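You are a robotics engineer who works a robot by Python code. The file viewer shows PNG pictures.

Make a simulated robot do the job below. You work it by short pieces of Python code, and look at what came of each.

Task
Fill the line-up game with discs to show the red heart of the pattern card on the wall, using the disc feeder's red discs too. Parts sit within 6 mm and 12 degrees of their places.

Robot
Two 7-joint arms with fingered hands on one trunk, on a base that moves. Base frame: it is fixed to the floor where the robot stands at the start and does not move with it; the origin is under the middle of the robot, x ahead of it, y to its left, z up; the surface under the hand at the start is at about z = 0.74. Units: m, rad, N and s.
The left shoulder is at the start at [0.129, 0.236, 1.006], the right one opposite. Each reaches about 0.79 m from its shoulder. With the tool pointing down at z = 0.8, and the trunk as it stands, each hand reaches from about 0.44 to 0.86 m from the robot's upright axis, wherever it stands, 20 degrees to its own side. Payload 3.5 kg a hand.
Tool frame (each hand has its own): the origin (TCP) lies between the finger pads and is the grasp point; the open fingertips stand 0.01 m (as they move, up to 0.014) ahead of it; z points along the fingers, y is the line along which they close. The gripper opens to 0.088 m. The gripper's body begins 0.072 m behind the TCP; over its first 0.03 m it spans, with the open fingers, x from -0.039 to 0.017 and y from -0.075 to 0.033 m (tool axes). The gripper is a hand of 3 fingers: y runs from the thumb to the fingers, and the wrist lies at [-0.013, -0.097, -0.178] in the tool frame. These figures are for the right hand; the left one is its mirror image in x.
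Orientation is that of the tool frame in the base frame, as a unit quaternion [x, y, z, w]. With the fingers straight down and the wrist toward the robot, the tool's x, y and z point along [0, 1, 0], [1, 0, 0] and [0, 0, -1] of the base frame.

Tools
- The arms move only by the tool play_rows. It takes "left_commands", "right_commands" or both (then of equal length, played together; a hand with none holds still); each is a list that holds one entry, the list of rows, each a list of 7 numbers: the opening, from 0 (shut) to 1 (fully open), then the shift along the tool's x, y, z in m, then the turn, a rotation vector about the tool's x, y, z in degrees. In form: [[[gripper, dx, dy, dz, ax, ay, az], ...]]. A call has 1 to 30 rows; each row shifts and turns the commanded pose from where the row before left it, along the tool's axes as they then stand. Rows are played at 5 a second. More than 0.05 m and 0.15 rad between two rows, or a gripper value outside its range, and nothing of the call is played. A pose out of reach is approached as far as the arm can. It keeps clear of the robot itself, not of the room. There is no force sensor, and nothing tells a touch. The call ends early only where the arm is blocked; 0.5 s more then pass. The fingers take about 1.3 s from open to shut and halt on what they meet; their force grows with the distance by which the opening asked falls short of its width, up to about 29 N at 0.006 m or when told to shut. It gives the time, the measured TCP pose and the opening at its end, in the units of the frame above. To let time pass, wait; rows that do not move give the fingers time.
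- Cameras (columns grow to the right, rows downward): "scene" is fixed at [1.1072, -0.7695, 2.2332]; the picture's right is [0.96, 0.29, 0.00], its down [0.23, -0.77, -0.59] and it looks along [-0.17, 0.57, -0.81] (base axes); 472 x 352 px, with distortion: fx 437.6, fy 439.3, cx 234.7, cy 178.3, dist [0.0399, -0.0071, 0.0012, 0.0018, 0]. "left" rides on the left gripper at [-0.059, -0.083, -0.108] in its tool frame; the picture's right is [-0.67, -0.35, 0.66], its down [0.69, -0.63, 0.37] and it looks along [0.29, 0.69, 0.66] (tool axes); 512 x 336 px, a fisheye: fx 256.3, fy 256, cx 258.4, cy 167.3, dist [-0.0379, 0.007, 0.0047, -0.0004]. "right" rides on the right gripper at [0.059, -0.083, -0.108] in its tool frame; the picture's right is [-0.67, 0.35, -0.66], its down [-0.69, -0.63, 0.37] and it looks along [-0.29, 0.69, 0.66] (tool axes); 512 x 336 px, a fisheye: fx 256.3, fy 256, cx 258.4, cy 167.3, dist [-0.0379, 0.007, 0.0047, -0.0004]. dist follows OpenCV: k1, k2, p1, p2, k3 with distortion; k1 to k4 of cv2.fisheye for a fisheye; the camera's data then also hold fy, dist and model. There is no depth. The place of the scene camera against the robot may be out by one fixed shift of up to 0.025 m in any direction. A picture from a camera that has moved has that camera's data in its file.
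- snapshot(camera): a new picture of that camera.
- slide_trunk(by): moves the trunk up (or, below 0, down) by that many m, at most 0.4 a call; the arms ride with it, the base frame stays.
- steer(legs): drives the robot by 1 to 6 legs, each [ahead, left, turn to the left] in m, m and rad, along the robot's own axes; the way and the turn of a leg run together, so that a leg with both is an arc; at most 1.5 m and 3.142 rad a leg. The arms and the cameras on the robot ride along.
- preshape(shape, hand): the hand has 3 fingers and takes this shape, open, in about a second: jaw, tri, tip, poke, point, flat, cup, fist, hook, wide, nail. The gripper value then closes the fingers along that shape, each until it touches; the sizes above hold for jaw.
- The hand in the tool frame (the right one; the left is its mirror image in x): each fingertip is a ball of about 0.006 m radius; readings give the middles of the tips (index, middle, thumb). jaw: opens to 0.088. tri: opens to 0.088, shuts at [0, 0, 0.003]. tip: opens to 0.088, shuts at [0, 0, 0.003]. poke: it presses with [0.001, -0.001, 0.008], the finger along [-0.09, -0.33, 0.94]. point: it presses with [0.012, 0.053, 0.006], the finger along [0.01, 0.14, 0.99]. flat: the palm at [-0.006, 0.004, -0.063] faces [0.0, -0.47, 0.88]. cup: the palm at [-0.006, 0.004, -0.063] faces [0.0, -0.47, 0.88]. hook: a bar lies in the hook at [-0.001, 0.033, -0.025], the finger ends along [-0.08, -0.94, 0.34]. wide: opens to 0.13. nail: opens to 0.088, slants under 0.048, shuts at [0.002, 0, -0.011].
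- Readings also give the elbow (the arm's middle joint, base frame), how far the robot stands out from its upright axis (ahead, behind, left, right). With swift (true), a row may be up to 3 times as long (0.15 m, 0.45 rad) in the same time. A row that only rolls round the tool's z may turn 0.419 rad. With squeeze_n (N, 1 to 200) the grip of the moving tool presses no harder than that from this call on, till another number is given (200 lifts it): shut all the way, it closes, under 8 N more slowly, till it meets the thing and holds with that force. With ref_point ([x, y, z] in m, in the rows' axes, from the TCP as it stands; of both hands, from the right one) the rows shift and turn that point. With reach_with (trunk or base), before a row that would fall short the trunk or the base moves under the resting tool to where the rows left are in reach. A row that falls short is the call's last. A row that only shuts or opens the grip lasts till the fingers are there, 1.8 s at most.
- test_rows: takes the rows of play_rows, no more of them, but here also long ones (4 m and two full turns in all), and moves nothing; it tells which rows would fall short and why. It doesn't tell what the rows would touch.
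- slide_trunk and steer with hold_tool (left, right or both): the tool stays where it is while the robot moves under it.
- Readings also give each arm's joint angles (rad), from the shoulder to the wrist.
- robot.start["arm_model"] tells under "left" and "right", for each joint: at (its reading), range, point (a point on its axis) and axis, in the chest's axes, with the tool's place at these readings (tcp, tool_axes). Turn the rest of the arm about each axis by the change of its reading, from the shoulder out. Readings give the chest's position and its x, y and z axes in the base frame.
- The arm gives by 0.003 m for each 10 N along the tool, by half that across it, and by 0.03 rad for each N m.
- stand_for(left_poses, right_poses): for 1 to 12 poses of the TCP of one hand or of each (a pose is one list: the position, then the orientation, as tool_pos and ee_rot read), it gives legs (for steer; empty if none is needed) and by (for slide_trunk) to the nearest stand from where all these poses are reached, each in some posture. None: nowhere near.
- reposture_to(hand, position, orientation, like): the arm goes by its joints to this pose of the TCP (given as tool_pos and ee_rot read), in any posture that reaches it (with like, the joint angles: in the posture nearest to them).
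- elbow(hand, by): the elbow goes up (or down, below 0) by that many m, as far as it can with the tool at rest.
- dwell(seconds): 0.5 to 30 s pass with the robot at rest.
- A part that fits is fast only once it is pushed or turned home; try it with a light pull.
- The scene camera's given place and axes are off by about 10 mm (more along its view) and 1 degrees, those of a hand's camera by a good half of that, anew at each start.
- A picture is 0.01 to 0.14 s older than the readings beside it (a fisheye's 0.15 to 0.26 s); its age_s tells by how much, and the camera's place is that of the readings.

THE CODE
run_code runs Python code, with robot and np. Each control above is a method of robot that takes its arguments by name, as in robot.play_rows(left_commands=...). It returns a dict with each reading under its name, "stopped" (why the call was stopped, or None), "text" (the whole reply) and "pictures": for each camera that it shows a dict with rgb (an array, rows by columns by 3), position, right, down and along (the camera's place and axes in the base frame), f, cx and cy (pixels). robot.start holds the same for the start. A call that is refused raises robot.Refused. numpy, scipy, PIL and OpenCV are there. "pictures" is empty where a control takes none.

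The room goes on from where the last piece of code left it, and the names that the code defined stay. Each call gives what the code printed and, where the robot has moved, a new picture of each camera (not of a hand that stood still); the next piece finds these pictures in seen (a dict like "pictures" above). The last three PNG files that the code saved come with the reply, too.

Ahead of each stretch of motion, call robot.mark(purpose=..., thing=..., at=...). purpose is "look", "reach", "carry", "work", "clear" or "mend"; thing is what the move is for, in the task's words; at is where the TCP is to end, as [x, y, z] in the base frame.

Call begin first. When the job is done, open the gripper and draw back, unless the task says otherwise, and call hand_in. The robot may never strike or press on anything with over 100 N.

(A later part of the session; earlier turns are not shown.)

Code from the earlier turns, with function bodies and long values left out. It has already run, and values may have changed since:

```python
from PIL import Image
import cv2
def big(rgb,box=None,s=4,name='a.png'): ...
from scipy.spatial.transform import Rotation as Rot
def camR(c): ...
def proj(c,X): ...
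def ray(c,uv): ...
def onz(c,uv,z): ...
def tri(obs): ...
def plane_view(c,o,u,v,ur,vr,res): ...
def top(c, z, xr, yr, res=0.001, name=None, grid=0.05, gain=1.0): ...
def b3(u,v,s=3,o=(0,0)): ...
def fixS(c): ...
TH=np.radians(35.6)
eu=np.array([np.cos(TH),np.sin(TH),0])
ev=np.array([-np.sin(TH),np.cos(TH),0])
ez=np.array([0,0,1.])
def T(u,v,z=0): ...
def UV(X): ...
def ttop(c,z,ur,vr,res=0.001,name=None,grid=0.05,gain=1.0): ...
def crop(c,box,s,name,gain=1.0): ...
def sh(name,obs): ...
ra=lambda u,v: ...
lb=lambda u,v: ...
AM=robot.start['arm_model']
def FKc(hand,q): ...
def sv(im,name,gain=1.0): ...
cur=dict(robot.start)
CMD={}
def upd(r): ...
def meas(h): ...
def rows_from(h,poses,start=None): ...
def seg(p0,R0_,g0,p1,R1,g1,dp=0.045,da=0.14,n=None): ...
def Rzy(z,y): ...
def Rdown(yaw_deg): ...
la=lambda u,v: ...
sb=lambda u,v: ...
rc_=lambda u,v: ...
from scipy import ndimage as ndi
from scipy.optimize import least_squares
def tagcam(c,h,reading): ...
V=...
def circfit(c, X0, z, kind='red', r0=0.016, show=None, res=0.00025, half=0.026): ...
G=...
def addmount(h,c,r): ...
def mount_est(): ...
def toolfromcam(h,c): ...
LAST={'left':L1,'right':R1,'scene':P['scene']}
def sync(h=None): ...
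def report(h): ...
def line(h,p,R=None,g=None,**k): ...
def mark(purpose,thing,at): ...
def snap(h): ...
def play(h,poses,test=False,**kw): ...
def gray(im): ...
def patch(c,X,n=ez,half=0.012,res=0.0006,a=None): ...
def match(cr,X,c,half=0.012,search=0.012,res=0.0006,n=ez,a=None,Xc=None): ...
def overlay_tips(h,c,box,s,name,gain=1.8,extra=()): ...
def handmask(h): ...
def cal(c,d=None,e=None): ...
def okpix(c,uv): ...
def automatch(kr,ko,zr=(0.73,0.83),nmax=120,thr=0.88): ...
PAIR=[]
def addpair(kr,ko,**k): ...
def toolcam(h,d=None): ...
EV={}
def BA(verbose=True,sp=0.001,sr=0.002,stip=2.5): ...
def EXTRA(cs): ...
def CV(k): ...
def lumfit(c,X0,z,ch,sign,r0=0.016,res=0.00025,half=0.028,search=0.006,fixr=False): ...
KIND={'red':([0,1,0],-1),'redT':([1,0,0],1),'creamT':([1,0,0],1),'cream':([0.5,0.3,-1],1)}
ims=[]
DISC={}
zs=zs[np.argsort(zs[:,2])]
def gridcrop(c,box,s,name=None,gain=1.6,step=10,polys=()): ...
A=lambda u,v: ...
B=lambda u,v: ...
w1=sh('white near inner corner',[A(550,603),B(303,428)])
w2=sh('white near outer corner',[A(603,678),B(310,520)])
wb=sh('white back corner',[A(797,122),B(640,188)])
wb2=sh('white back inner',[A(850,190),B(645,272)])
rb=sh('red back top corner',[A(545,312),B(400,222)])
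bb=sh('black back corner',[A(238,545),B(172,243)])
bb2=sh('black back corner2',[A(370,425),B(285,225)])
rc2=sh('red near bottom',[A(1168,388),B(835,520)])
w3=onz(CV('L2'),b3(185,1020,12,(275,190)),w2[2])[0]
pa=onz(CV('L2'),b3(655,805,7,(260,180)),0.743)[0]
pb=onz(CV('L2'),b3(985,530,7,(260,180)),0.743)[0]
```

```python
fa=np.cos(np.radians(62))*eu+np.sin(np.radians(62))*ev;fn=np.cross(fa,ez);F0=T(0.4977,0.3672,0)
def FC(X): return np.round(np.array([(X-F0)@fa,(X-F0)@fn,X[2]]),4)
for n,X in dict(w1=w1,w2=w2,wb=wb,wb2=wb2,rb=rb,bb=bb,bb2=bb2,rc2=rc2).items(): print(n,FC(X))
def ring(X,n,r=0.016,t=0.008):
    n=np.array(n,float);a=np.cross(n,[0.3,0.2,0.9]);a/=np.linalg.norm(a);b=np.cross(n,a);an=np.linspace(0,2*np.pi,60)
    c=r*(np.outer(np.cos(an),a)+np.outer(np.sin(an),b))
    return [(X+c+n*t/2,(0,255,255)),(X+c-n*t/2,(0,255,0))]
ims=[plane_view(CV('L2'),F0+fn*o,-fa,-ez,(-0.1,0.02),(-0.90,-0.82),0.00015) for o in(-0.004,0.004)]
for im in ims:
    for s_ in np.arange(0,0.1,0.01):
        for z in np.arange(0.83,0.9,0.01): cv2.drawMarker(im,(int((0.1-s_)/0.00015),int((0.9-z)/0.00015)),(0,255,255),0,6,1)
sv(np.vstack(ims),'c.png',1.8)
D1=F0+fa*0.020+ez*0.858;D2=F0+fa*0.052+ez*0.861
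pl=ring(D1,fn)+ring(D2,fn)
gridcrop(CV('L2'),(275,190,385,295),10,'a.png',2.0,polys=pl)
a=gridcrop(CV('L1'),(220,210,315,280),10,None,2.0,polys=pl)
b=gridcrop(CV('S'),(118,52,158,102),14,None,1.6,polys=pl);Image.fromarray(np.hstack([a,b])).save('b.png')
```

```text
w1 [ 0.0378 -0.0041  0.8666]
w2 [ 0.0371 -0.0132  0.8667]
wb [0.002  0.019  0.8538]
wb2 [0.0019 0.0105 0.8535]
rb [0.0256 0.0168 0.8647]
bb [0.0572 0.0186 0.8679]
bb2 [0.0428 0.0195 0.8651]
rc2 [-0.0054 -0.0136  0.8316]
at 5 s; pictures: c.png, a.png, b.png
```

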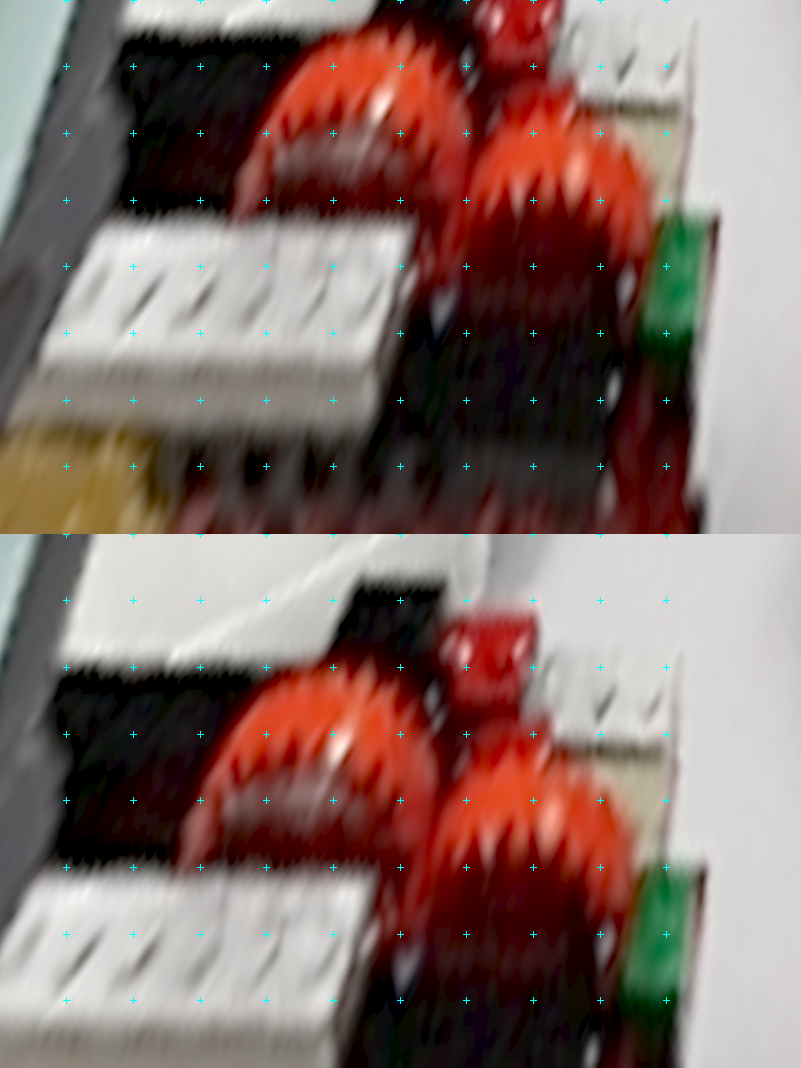

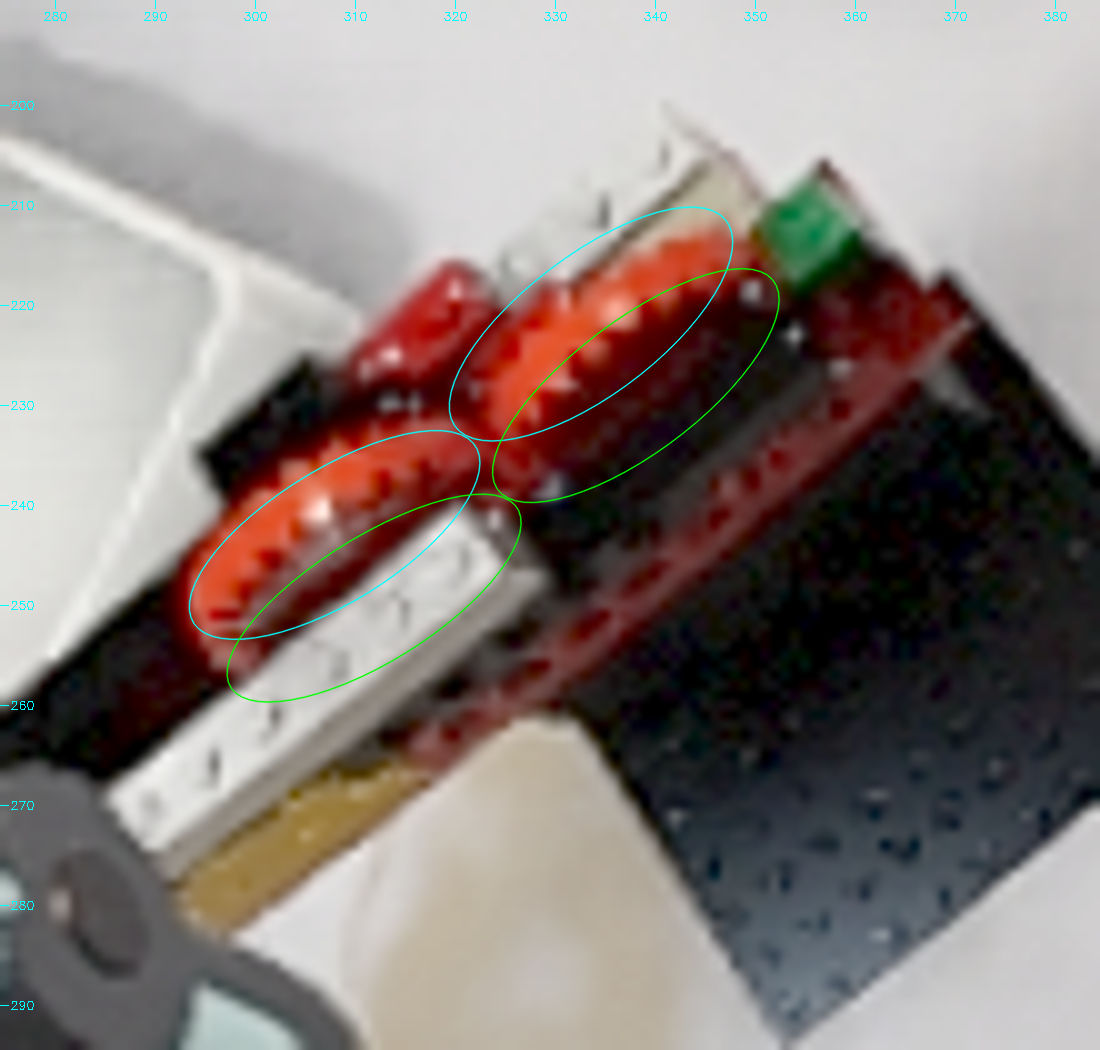

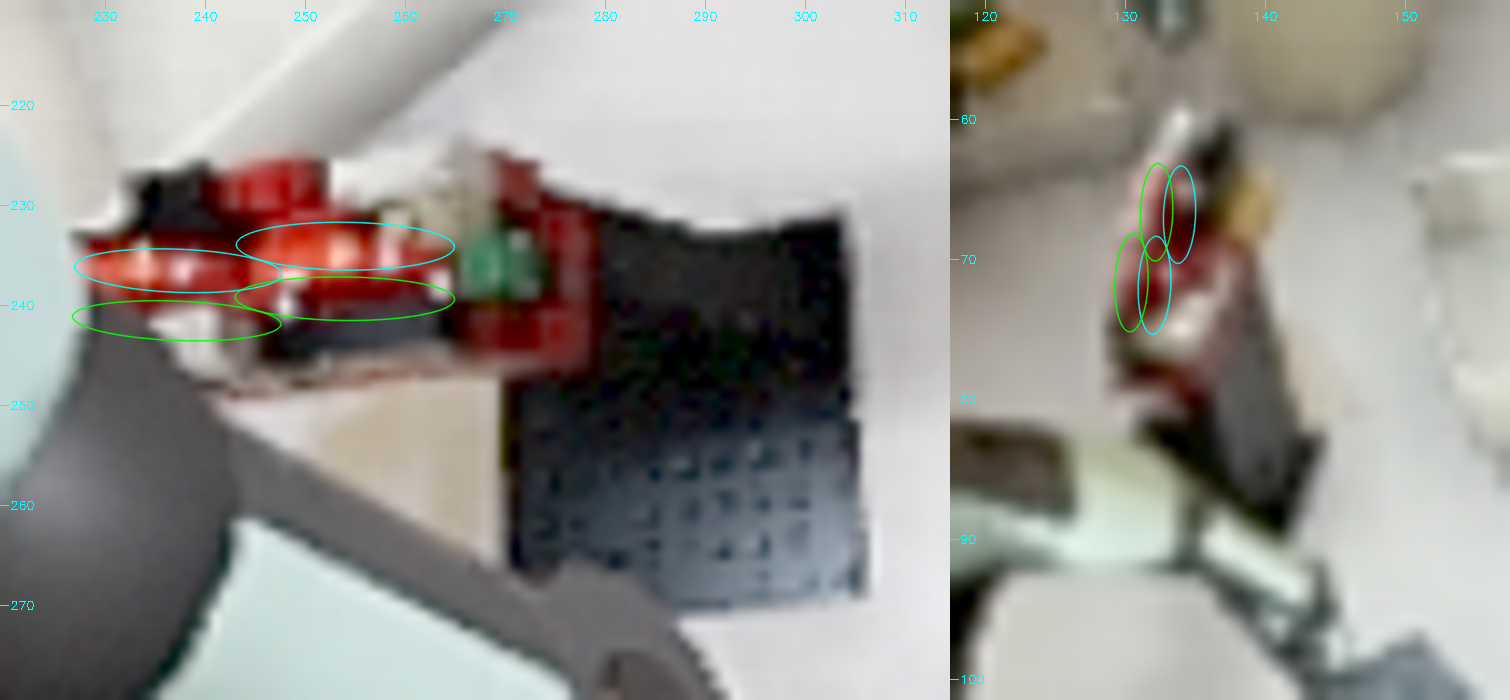

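```python
def rimdist(c,X,n,side,uv,r=0.016,t=0.0075):
    pts=ring(X,n,r,t)[0 if side>0 else 1][0];pts=pts[pts[:,2]>X[2]-0.006] if abs(n[2])<0.5 else pts
    q=proj(c,pts);uv=np.array(uv)
    a=q[:-1];b=q[1:];ok=np.linalg.norm(pts[1:]-pts[:-1],axis=1)<0.004;a=a[ok];b=b[ok]
    tt=np.clip(np.einsum('ij,ij->i',uv-a,b-a)/np.einsum('ij,ij->i',b-a,b-a),0,1)
    return np.min(np.linalg.norm(a+(b-a)*tt[:,None]-uv,axis=1))
E1=[(A,1,[(870,282),(830,283),(780,300),(730,328),(620,410),(585,470)]),(A,-1,[(880,325),(820,345),(760,385),(700,430),(650,490),(630,530)]),(B,1,[(470,308),(400,315)]),(B,-1,[(470,400),(400,405)])]
E2=[(A,1,[(540,500),(460,508),(400,528),(340,562),(280,612),(235,680),(226,730)]),(A,-1,[(540,550),(470,575),(400,610),(330,655),(280,715),(265,770)]),(B,1,[(180,335),(130,338)]),(B,-1,[(180,412)])]
for E,x0 in((E1,[0.02,0.002,0.851]),(E2,[0.051,0.002,0.86])):
    f=lambda x:np.array([rimdist(F(0,0)[0],F0+fa*x[0]+fn*x[1]+ez*x[2],fn,sd,F(*p)[1]) for F,sd,l in E for p in l])
    s=least_squares(f,x0,x_scale=0.001,diff_step=None);print(np.round(s.x,4),np.round(s.fun,1))
    if E is E1: D1=F0+fa*s.x[0]+fn*s.x[1]+ez*s.x[2]
    else: D2=F0+fa*s.x[0]+fn*s.x[1]+ez*s.x[2]
pl=ring(D1,fn,t=0.0075)+ring(D2,fn,t=0.0075)
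gridcrop(CV('L2'),(275,190,385,295),10,'a.png',2.0,polys=pl)
a=gridcrop(CV('L1'),(220,210,315,280),10,None,2.0,polys=pl)
b=gridcrop(CV('S'),(118,52,158,102),14,None,1.6,polys=pl);Image.fromarray(np.hstack([a,b])).save('b.png')
X,rad,im=lumfit(CV('L2'),T(0.513,0.512),0.746,*KIND['cream'],search=0.008);print('crB',UV(X),rad);DISC['crB']=X
ttop(CV('L1'),0.746,(0.45,0.75),(0.6,0.95),0.0005,'c.png',0.05,1.3);
```

```text
[0.0222 0.0036 0.8456] [0.4 0.8 0.9 1.  0.3 0.6 1.3 1.2 0.7 0.8 0.3 0.1 0.  0.8 1.6 0.2]
[0.0506 0.0016 0.8627] [0.6 0.8 0.5 0.5 0.6 0.9 0.3 1.  0.7 0.8 1.2 0.7 0.2 0.2 0.1 0.8]
crB [0.5130097  0.50726348 0.746     ] 0.01620271866341041
at 5 s; pictures: a.png, b.png, c.png
```

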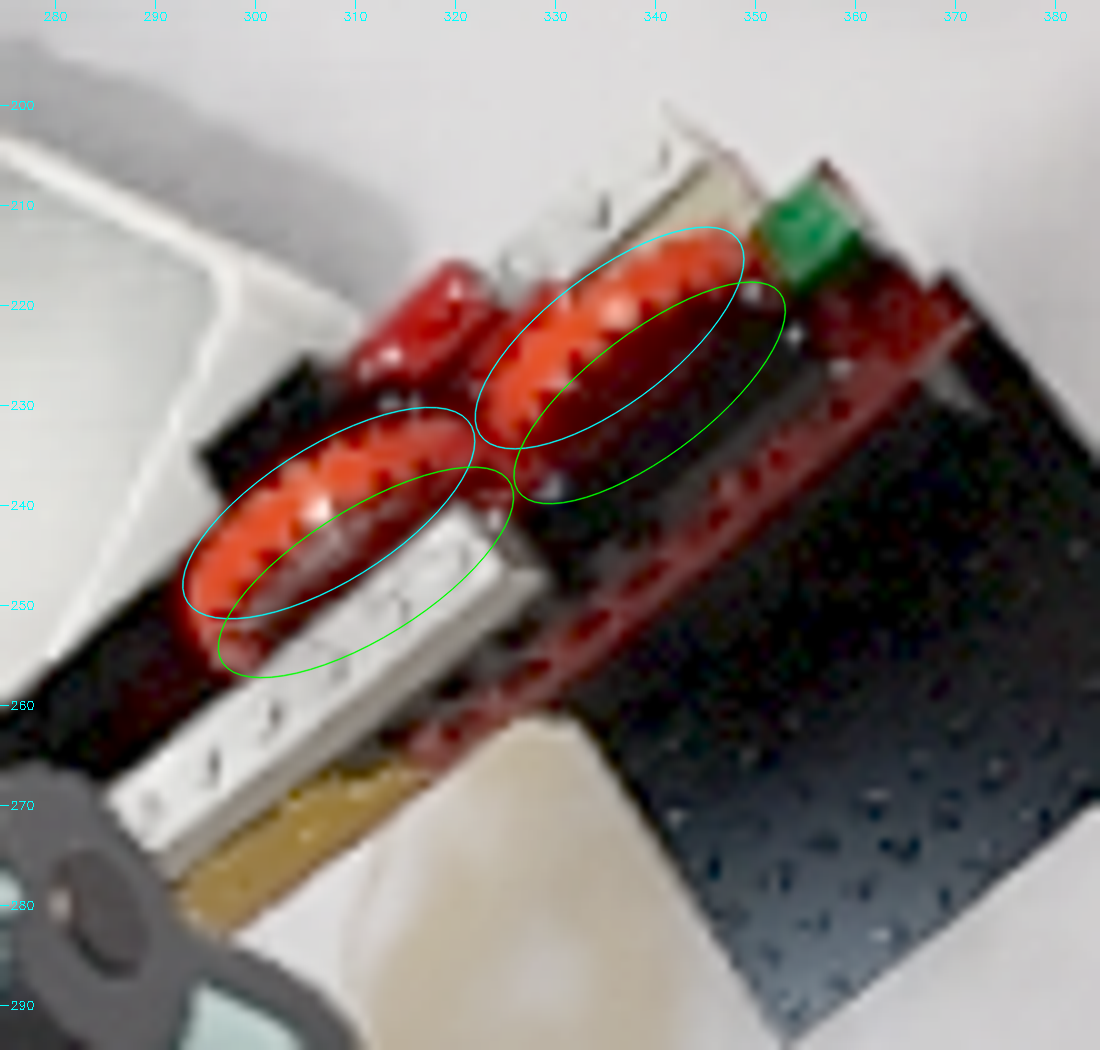

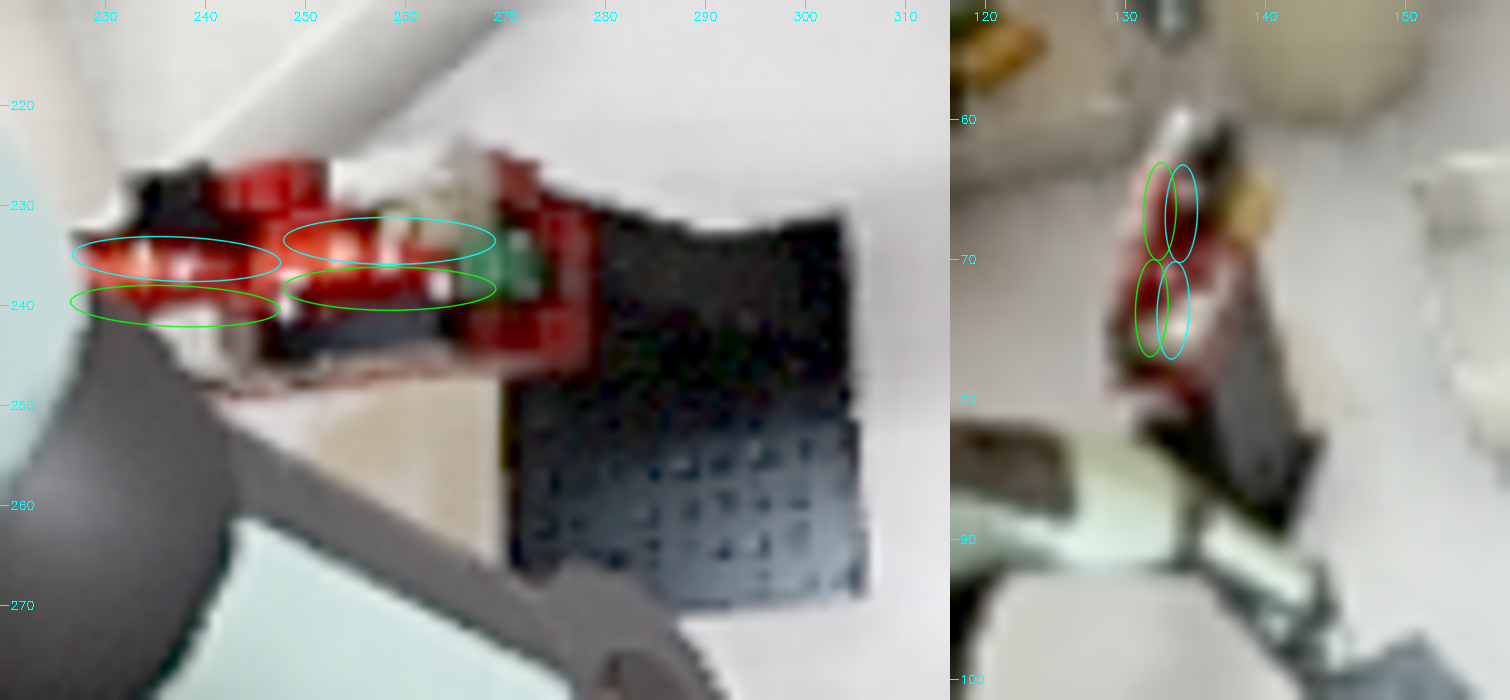

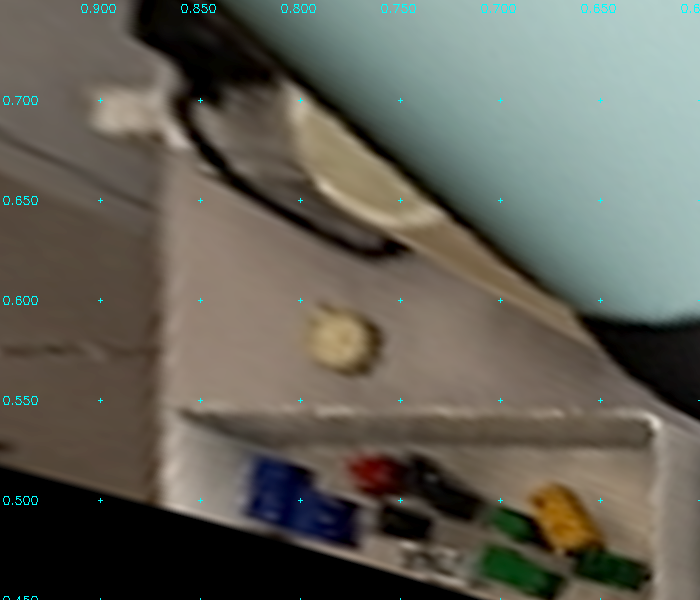

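```python
mark('reach',"disc feeder's upper red disc",D2+ez*0.016)
r=robot.preshape(shape='tip',hand='left');upd(r);print(r['left_fingertips'],r['left_opening'])
RF=Rzy(-ez,fn)
ps=line('left',D2+ez*0.055,RF,0.25,n=5)
r=play('left',ps);print(r['left_fingertips'],r['left_opening'],UV(np.array(r['left_tool_pos'])))
V['L3']=LAST['left']
gridcrop(cal(V['L3']),(200,130,400,320),6,'a.png',1.8,polys=ring(D1,fn,t=0.0075)+ring(D2,fn,t=0.0075));
```

```text
[[-0.0014, 0.0491, 0.0021], [0.0061, -0.0033, -0.0384], [-0.0008, -0.0498, 0.001]] 0.087
left at [0.523  0.411  0.9193] err mm [ 0.1 -0.1  1.6] deg [-0.25  0.09 -0.23] open 0.025 q [1.353, 1.976, -1.005, 1.85, 2.351, -1.026, -0.007] t 6.9
[[-0.0007, 0.0179, 0.0035], [0.0069, -0.0035, -0.0392], [-0.0003, -0.0185, 0.0031]] 0.025 [0.52122583 0.41161254 0.918     ]
at 7 s; pictures: scene, left, a.png
```

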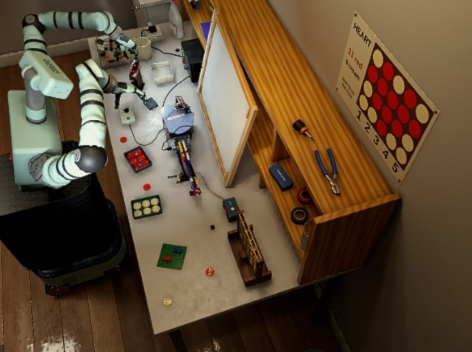

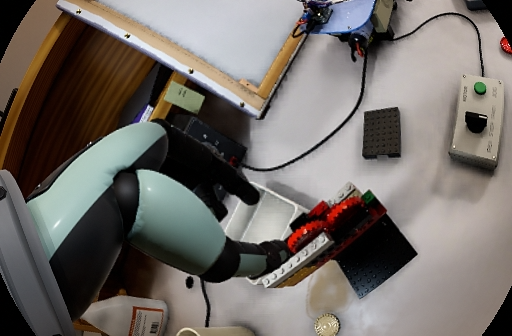

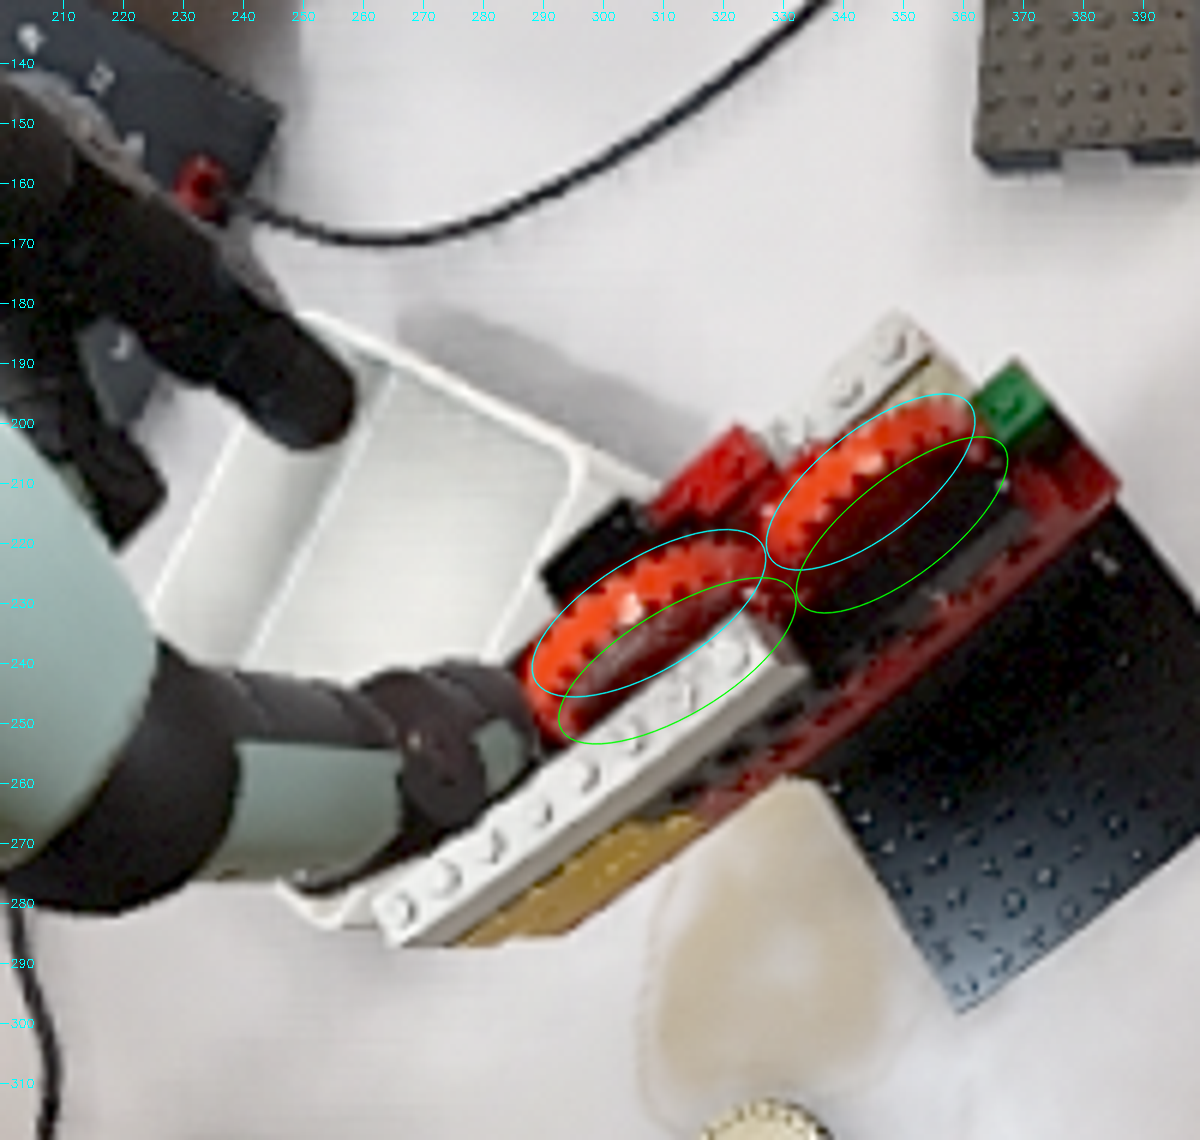

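```python
addpair('L3','L2',zr=(0.735,0.885));addpair('L3','L1',zr=(0.735,0.885));addpair('L3','R1',zr=(0.735,0.83))
BA(False);print(EV['L3'],EV['L2'])
gridcrop(CV('L3'),(255,175,395,295),10,'a.png',1.0)
gridcrop(CV('L3'),(275,175,395,265),12,'b.png',2.6);
```

```text
L3 L2 116
L3 L1 45
L3 R1 29
left [ 2.5 -2.2  7. ] [-0.27 -0.01  0.5 ] sd [0.9 1.1 1.6] [0.19 0.21 0.14]
right [-2.8 -3.5 -7.7] [-0.15 -0.08 -0.16] sd [1.1 1.1 1.7] [0.2  0.22 0.14]
scene [ -1.5   0.5 -35.9] [-1.02  0.03  0.46] sd [13.1  8.4 10.8] [0.26 0.39 0.28]
left [0.1 0.8] left [ 0.7 -0.4] left [-2.2 -0. ] right [-1.4  0.5] right [-1.2  0.3] right [ 1.3 -0.2] [-0.00056449 -0.00078421 -0.00020759  0.00117036  0.00089072 -0.00152412] [ 6.21790451e-05  4.83689861e-04  3.17674926e-04 -4.02297288e-04
 -4.02958202e-04  5.80420338e-04]
at 7 s; pictures: a.png, b.png
```

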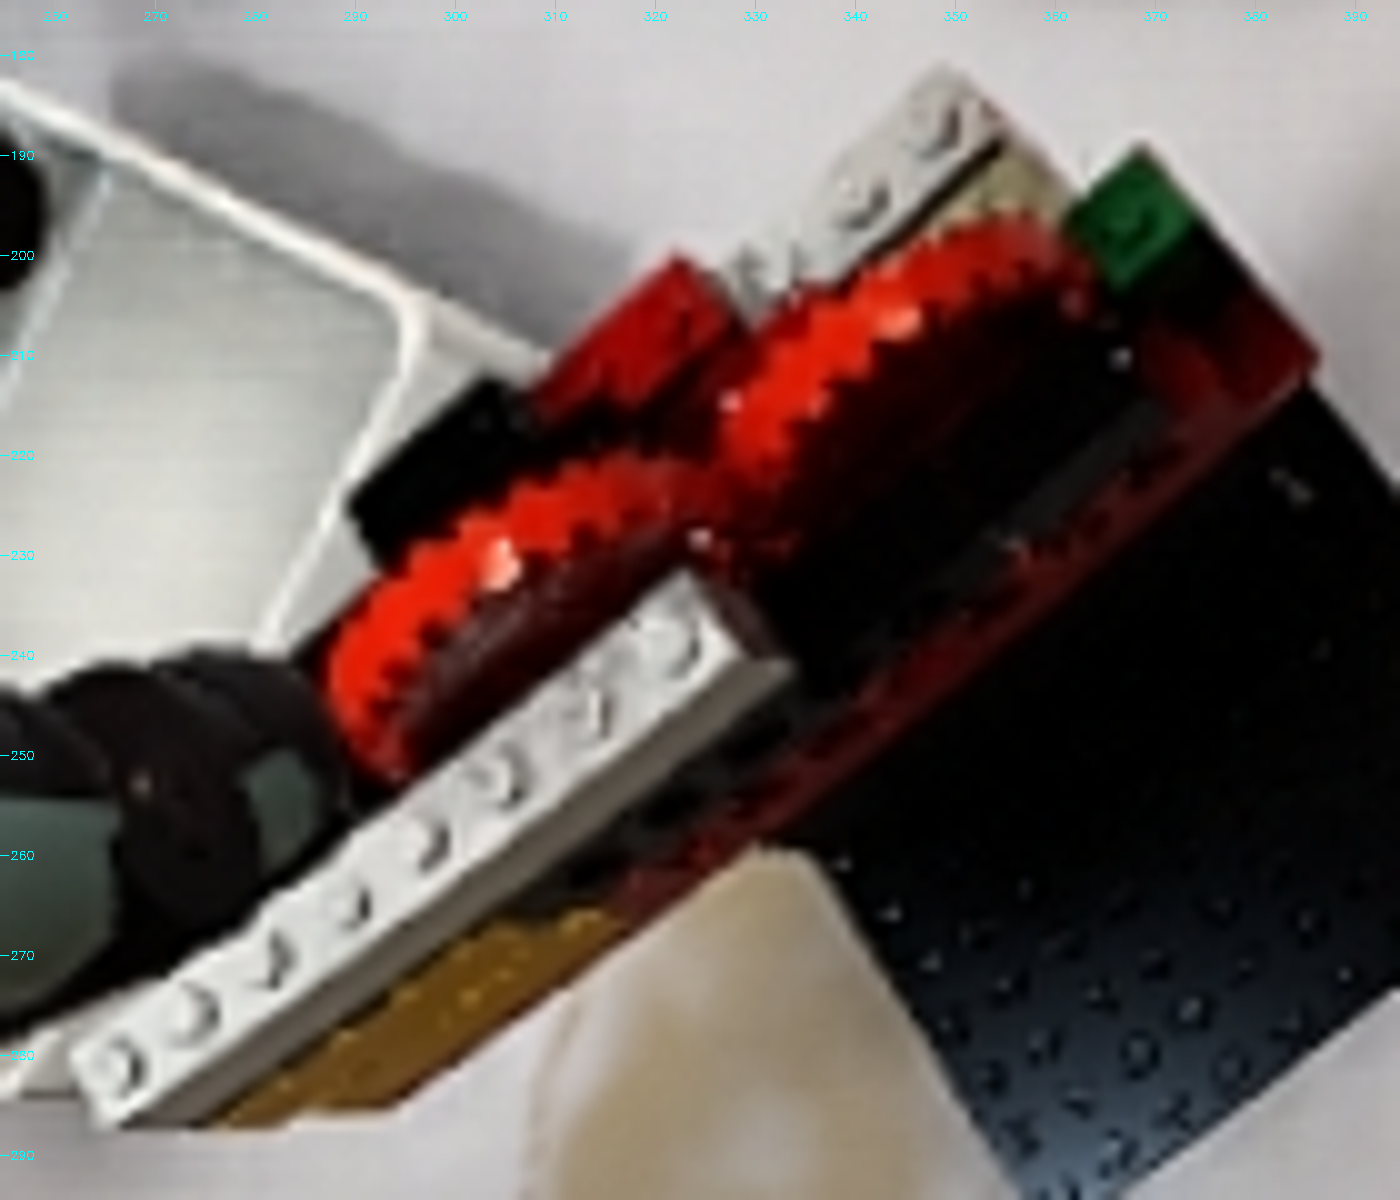

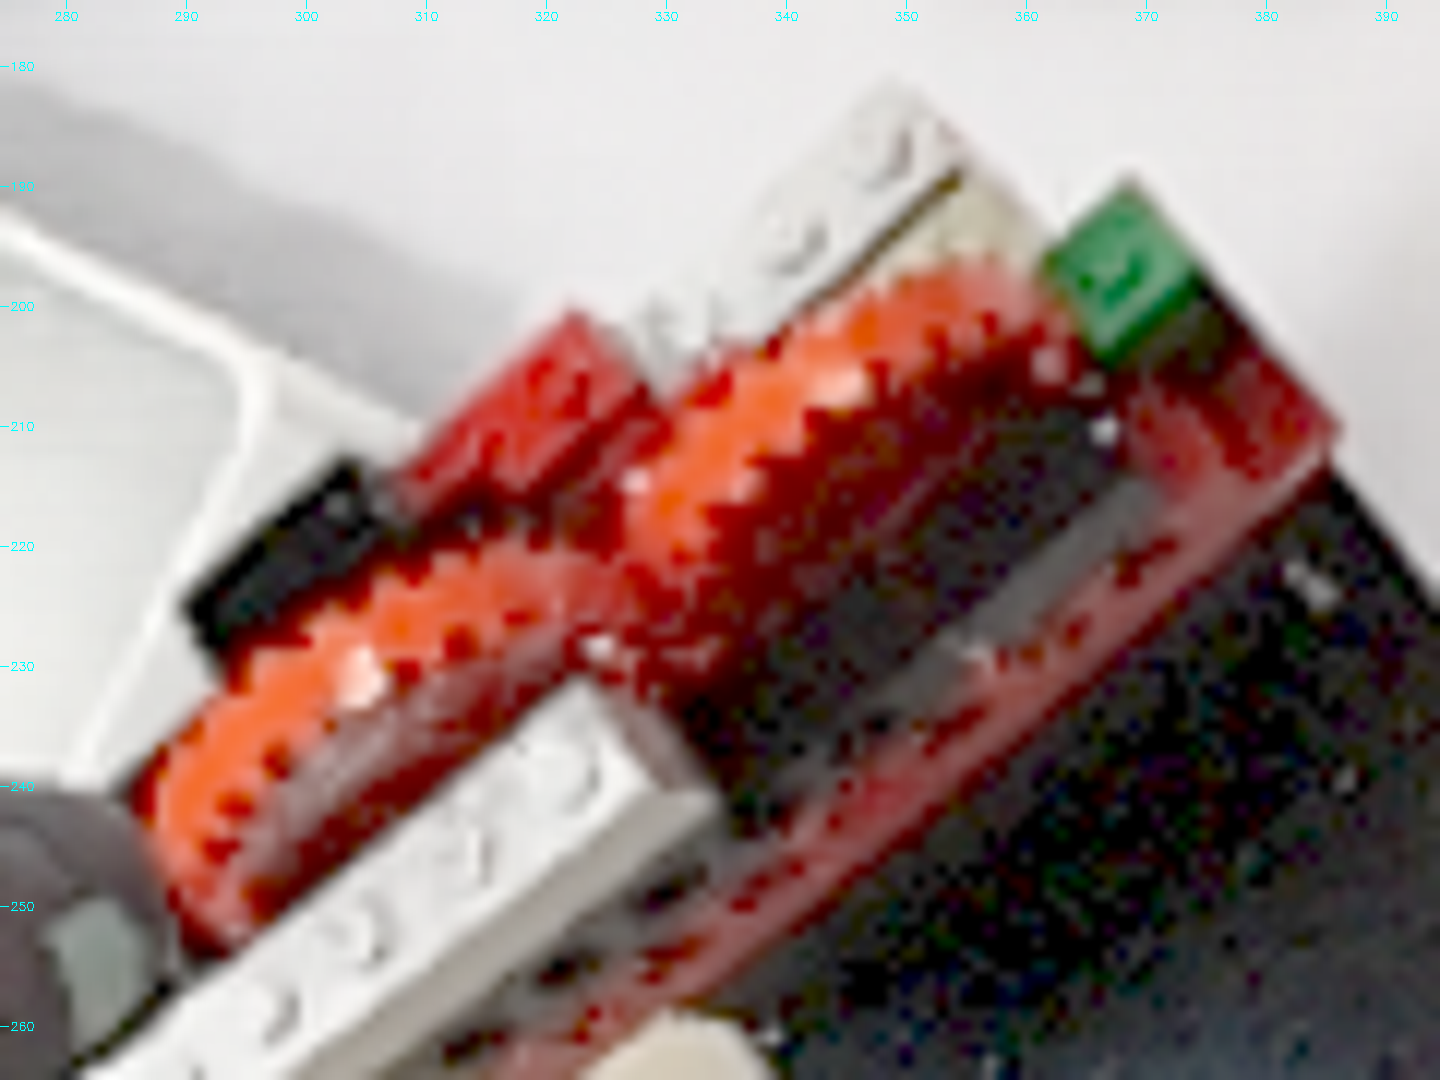

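```python
C3=lambda u,v:(CV('L3'),b3(u,v,10,(255,175)))
def shf(n,o):
    X,e=tri(o);print(n,FC(X),[x.tolist() for x in e]);return X
w1=shf('w near inner',[A(550,603),B(303,428),C3(688,568)])
w2=shf('w near outer',[A(603,678),B(310,520),C3(750,658)])
shf('w near outer bottom',[A(660,690),B(355,505),C3(798,665)])
shf('green',[A(957,275),B(675,368),C3(1130,215)])
shf('green corner',[A(990,190),B(745,320),C3(1142,143)])
shf('wb',[A(797,122),B(640,188),C3(943,62)])
shf('wb2',[A(850,190),B(645,272),C3(1003,133)])
shf('rb',[A(545,312),B(400,222),C3(678,253)])
shf('bb',[A(238,545),B(172,243),C3(345,505)])
shf('bb2',[A(370,425),B(285,225),C3(492,372)])
for z in(0.86,0.863,0.866,0.869):
    a=onz(CV('L3'),C3(750,658)[1],z)[0];b=onz(CV('L3'),C3(108,1128)[1],z)[0];c_=onz(CV('L3'),C3(688,568)[1],z)[0];d=onz(CV('L3'),C3(68,1047)[1],z)[0]
    print(z,FC(a),FC(b),FC(c_),FC(d),np.linalg.norm(a-b),np.linalg.norm(c_-d))
E1b=[(C3,1,[(1020,208),(960,222),(900,258),(830,300),(760,360),(728,420)]),(C3,-1,[(1030,270),(970,290),(900,335),(830,395),(785,470)])]
E2b=[(C3,1,[(670,455),(600,458),(530,490),(450,538),(380,598),(335,660)]),(C3,-1,[(670,515),(600,528),(530,562),(450,635),(395,720)])]
for E,x0,nm in((E1+E1b,[0.02,0.002,0.851],'D1'),(E2+E2b,[0.051,0.002,0.86],'D2')):
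    EE=[(F(0,0)[0],sd,F(*p)[1]) for F,sd,l in E for p in l]
    f=lambda x:np.array([rimdist(c,F0+fa*x[0]+fn*x[1]+ez*x[2],fn,sd,uv,t=x[3]) for c,sd,uv in EE])
    s=least_squares(f,x0+[0.007],x_scale=0.001);print(nm,np.round(s.x,4),np.round(s.fun,1))
    globals()[nm]=F0+fa*s.x[0]+fn*s.x[1]+ez*s.x[2]
gridcrop(CV('L3'),(255,175,395,295),10,'a.png',1.6,polys=ring(D1,fn,t=0.007)+ring(D2,fn,t=0.007));
```

```text
w near inner [ 0.0389 -0.0034  0.8655] [[-0.1, 0.2], [0.1, 0.2], [-0.3, -0.6]]
w near outer [ 0.0383 -0.0124  0.8657] [[0.7, 0.8], [-0.3, -0.6], [0.3, -0.3]]
w near outer bottom [ 0.0382 -0.0114  0.8578] [[-0.7, -0.2], [0.3, 0.6], [-0.2, -0.7]]
green [9.000e-04 8.000e-04 8.498e-01] [[-0.2, 0.2], [0.1, 0.0], [0.1, -0.4]]
green corner [-0.0039  0.0067  0.8443] [[-0.8, 1.0], [0.0, -0.3], [1.3, -0.9]]
wb [0.0037 0.0203 0.8517] [[-0.7, 0.6], [0.2, 0.1], [0.5, -1.0]]
wb2 [0.0036 0.0119 0.8517] [[-0.3, 0.8], [-0.1, -0.3], [0.9, -0.6]]
rb [0.027  0.0178 0.8631] [[-0.6, 0.2], [0.3, 0.5], [-0.2, -0.9]]
bb [0.0587 0.0194 0.8662] [[-0.6, 0.1], [0.5, 0.7], [-0.7, -1.1]]
bb2 [0.0439 0.0204 0.8639] [[-0.2, 0.1], [0.2, 0.2], [-0.3, -0.6]]
0.86 [ 0.0403 -0.0101  0.86  ] [ 0.1058 -0.0091  0.86  ] [ 0.0406 -0.0014  0.86  ] [ 0.1061 -0.001   0.86  ] 0.06545635116762505 0.0655508387144524
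0.863 [ 0.0394 -0.0113  0.863 ] [ 0.1036 -0.0103  0.863 ] [ 0.0397 -0.0028  0.863 ] [ 0.104  -0.0024  0.863 ] 0.06424055700216627 0.06433328952589658
0.866 [ 0.0385 -0.0125  0.866 ] [ 0.1015 -0.0116  0.866 ] [ 0.0387 -0.0042  0.866 ] [ 0.1018 -0.0038  0.866 ] 0.06302476283670738 0.06311574033734087
0.869 [ 0.0376 -0.0138  0.869 ] [ 0.0994 -0.0128  0.869 ] [ 0.0378 -0.0056  0.869 ] [ 0.0997 -0.0052  0.869 ] 0.061808968671248604 0.061898191148785045
D1 [0.0222 0.0037 0.8457 0.006 ] [0.4 0.3 0.3 0.3 0.5 0.2 0.5 0.5 0.1 0.3 0.1 0.4 0.9 1.6 1.7 0.1 0.2 0.2
 0.9 0.3 0.4 0.1 0.1 0.4 0.2 0.2 0.9]
D2 [0.0546 0.0065 0.8529 0.0061] [0.3 0.3 0.6 0.7 0.7 0.4 1.2 0.7 0.3 0.3 0.8 0.5 0.3 0.4 1.2 0.6 0.1 0.1
 0.8 0.9 0.7 0.5 0.2 0.3 0.2 1.2 2. ]
at 7 s; pictures: a.png
```

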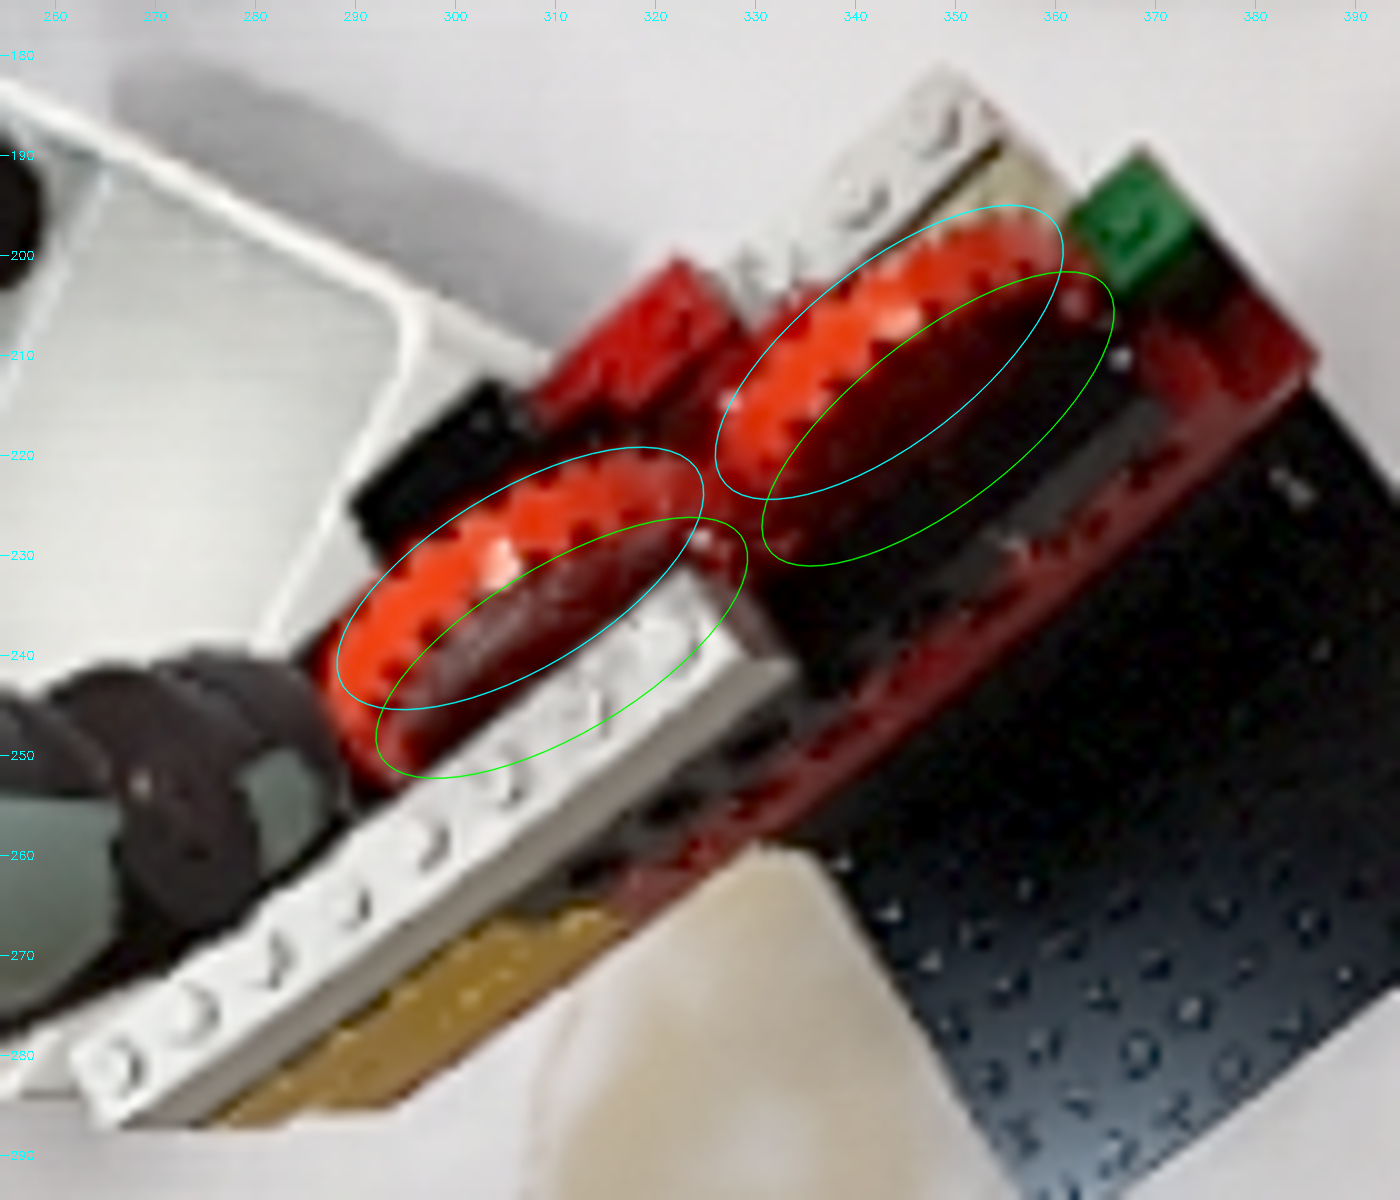

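```python
def chest(base=None,dz=0):
    Cc=np.array(cur['chest axes']).T;cp=np.array(cur['chest position'],float)
    if base is None: return cp,Cc
    x,y,h=cur['robot x, y, heading'];Rr=Rot.from_euler('z',TH+np.radians(base[2])-h).as_matrix()
    return Rr@(cp-[x,y,0])+T(base[0],base[1],dz),Rr@Cc
def FK(h,q,ch=None):
    cp,Cc=ch or chest();p,R,pts,axs=FKc(h,q);return Cc@p+cp,Cc@R,pts@Cc.T+cp,axs@Cc.T
RNG=np.array(AM['right']['range'])
def IK(h,p,R,q0,ch=None,it=60,null=0.05):
    q=np.array(q0,float);mid=RNG.mean(1);w=(RNG[:,1]-RNG[:,0])/2
    for i in range(it):
        pp,RR,pts,axs=FK(h,q,ch)
        e=np.r_[p-pp,0.2*Rot.from_matrix(R.as_matrix()@RR.T).as_rotvec()]
        J=np.r_[np.cross(axs,pp-pts).T,0.2*axs.T]
        Ji=J.T@np.linalg.inv(J@J.T+1e-5*np.eye(6))
        g=-((q-mid)/w)**5*null*(i<it-8)
        dq=Ji@e+(np.eye(7)-Ji@J)@g;dq*=min(1,0.3/max(1e-9,np.abs(dq).max()))
        q=np.clip(q+dq,RNG[:,0]+0.02,RNG[:,1]-0.02)
    pp,RR,pts,axs=FK(h,q,ch)
    return q,np.linalg.norm(p-pp),Rot.from_matrix(R.as_matrix()@RR.T).magnitude(),pts
def simpath(h,keys,q0,start,ch=None,show=True):
    p,R=start;q=np.array(q0)
    for nm,p1,R1 in keys:
        worst=0
        for pp,RR,_ in seg(p,R,0,p1,R1,0,dp=0.06,da=0.2):
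            q,e,a,pts=IK(h,pp,RR,q,ch,it=14);worst=max(worst,e+0.2*a)
        if show: print('%-8s'%nm,np.round(q,2),'worst %.4f'%worst,'elbow',np.round(UV(pts[3]),2),'reach %.3f'%np.linalg.norm(pts[5]-pts[1]))
        p,R=p1,R1
    return q
def hdir(d): a=np.radians(d);return np.cos(a)*eu+np.sin(a)*ev
def Rside(yaw,roll=0,pitch=0):  # right hand level, index on top, z along yaw
    z=hdir(yaw);R=Rzy(z,np.cross(z,ez));return R*Rot.from_euler('y',np.radians(-pitch))*Rot.from_euler('z',np.radians(roll))
print(np.round(UV(Rside(0).as_matrix().T),2),np.round(UV(Rside(0,0,20).as_matrix().T),2))
q0=cur['right_joint angles']
for yaw in(30,60,90):
    print('yaw',yaw);H=T(0.45,0.17,0.97)
    q=simpath('right',[('H',H,Rside(yaw))],q0,CMD['right'])
    ch=chest((0.0,-0.17,0))
    q=simpath('right',[('H',H+T(0,-0.17),Rside(yaw)),('c1',T(0.72,-0.575,0.94),Rside(0)),('c5',T(0.72,-0.715,0.94),Rside(0)),('cream',T(0.40,-0.3,0.75),Rdown(-45)),('c1',T(0.72,-0.575,0.94),Rside(0))],q,(H+T(0,-0.17),Rside(yaw)),ch)
for yaw in(30,-90,-120): simpath('left',[('H',T(0.45,0.17,0.98),Rdown(yaw))],cur['left_joint angles'],CMD['left'])
```

```text
[[-0.  0.  1.]
 [ 0. -1.  0.]
 [ 1.  0.  0.]] [[ 0.34  0.    0.94]
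 [-0.   -1.    0.  ]
 [ 0.94  0.   -0.34]]
yaw 30
H        [ 2.95 -0.04 -2.06  2.09  1.7  -1.76  2.98] worst 0.5221 elbow [ 0.26 -0.03  1.22] reach 0.344
H        [ 2.95 -0.05 -2.06  2.12  1.66 -1.75  2.98] worst 0.5325 elbow [ 0.25 -0.2   1.22] reach 0.338
c1       [ 0.83  0.59  0.01  1.69 -0.22 -1.26  2.83] worst 0.5393 elbow [ 0.3  -0.54  0.79] reach 0.433
c5       [ 0.8   0.7   0.28  1.45 -0.13 -0.85  2.55] worst 0.0000 elbow [ 0.28 -0.58  0.81] reach 0.477
cream    [ 0.37 -0.31 -0.46  2.36  0.11 -2.73  1.79] worst 0.0000 elbow [ 0.14 -0.3   0.72] reach 0.277
c1       [ 0.89  0.25  0.33  1.69 -0.4  -1.    2.39] worst 0.0000 elbow [ 0.31 -0.45  0.76] reach 0.432
yaw 60
H        [ 1.06 -0.03 -0.98  2.11 -0.1  -1.77  2.94] worst 0.0707 elbow [ 0.31 -0.16  0.78] reach 0.340
H        [ 1.   -0.07 -0.96  2.11 -0.15 -1.7   2.85] worst 0.0000 elbow [ 0.3  -0.32  0.77] reach 0.340
c1       [ 0.87  0.29  0.29  1.69 -0.38 -1.03  2.44] worst 0.0000 elbow [ 0.31 -0.46  0.77] reach 0.433
c5       [ 0.87  0.53  0.48  1.46 -0.14 -0.77  2.23] worst 0.0000 elbow [ 0.3  -0.53  0.79] reach 0.476
cream    [ 0.35 -0.35 -0.46  2.36 -0.   -2.63  1.68] worst 0.0000 elbow [ 0.13 -0.29  0.72] reach 0.278
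c1       [ 0.9   0.22  0.36  1.69 -0.41 -0.98  2.34] worst 0.0000 elbow [ 0.31 -0.44  0.76] reach 0.432
yaw 90
H        [ 1.25  0.41 -0.96  2.18  0.24 -1.1   2.86] worst 0.0000 elbow [ 0.38 -0.27  0.84] reach 0.323
H        [ 1.18  0.36 -0.9   2.18  0.27 -1.09  2.74] worst 0.0000 elbow [ 0.37 -0.43  0.82] reach 0.324
c1       [ 0.88  0.28  0.3   1.69 -0.39 -1.03  2.43] worst 0.0000 elbow [ 0.31 -0.46  0.77] reach 0.433
c5       [ 0.87  0.52  0.49  1.46 -0.14 -0.77  2.22] worst 0.0000 elbow [ 0.3  -0.53  0.79] reach 0.476
cream    [ 0.35 -0.35 -0.46  2.36 -0.   -2.62  1.67] worst 0.0000 elbow [ 0.13 -0.29  0.72] reach 0.278
c1       [ 0.9   0.22  0.36  1.69 -0.41 -0.98  2.34] worst 0.0000 elbow [ 0.31 -0.44  0.76] reach 0.432
H        [ 2.26  1.28 -1.33  2.33  2.38 -2.29  2.84] worst 0.0000 elbow [0.33 0.42 1.16] reach 0.284
H        [ 1.65  1.46 -0.83  2.01  2.69 -1.55 -0.11] worst 0.0000 elbow [0.29 0.48 1.07] reach 0.365
H        [ 1.66  1.28 -0.81  1.81  2.84 -1.97 -0.36] worst 0.0610 elbow [0.34 0.45 1.05] reach 0.408
at 7 s; pictures: none, as the robot has not moved
```

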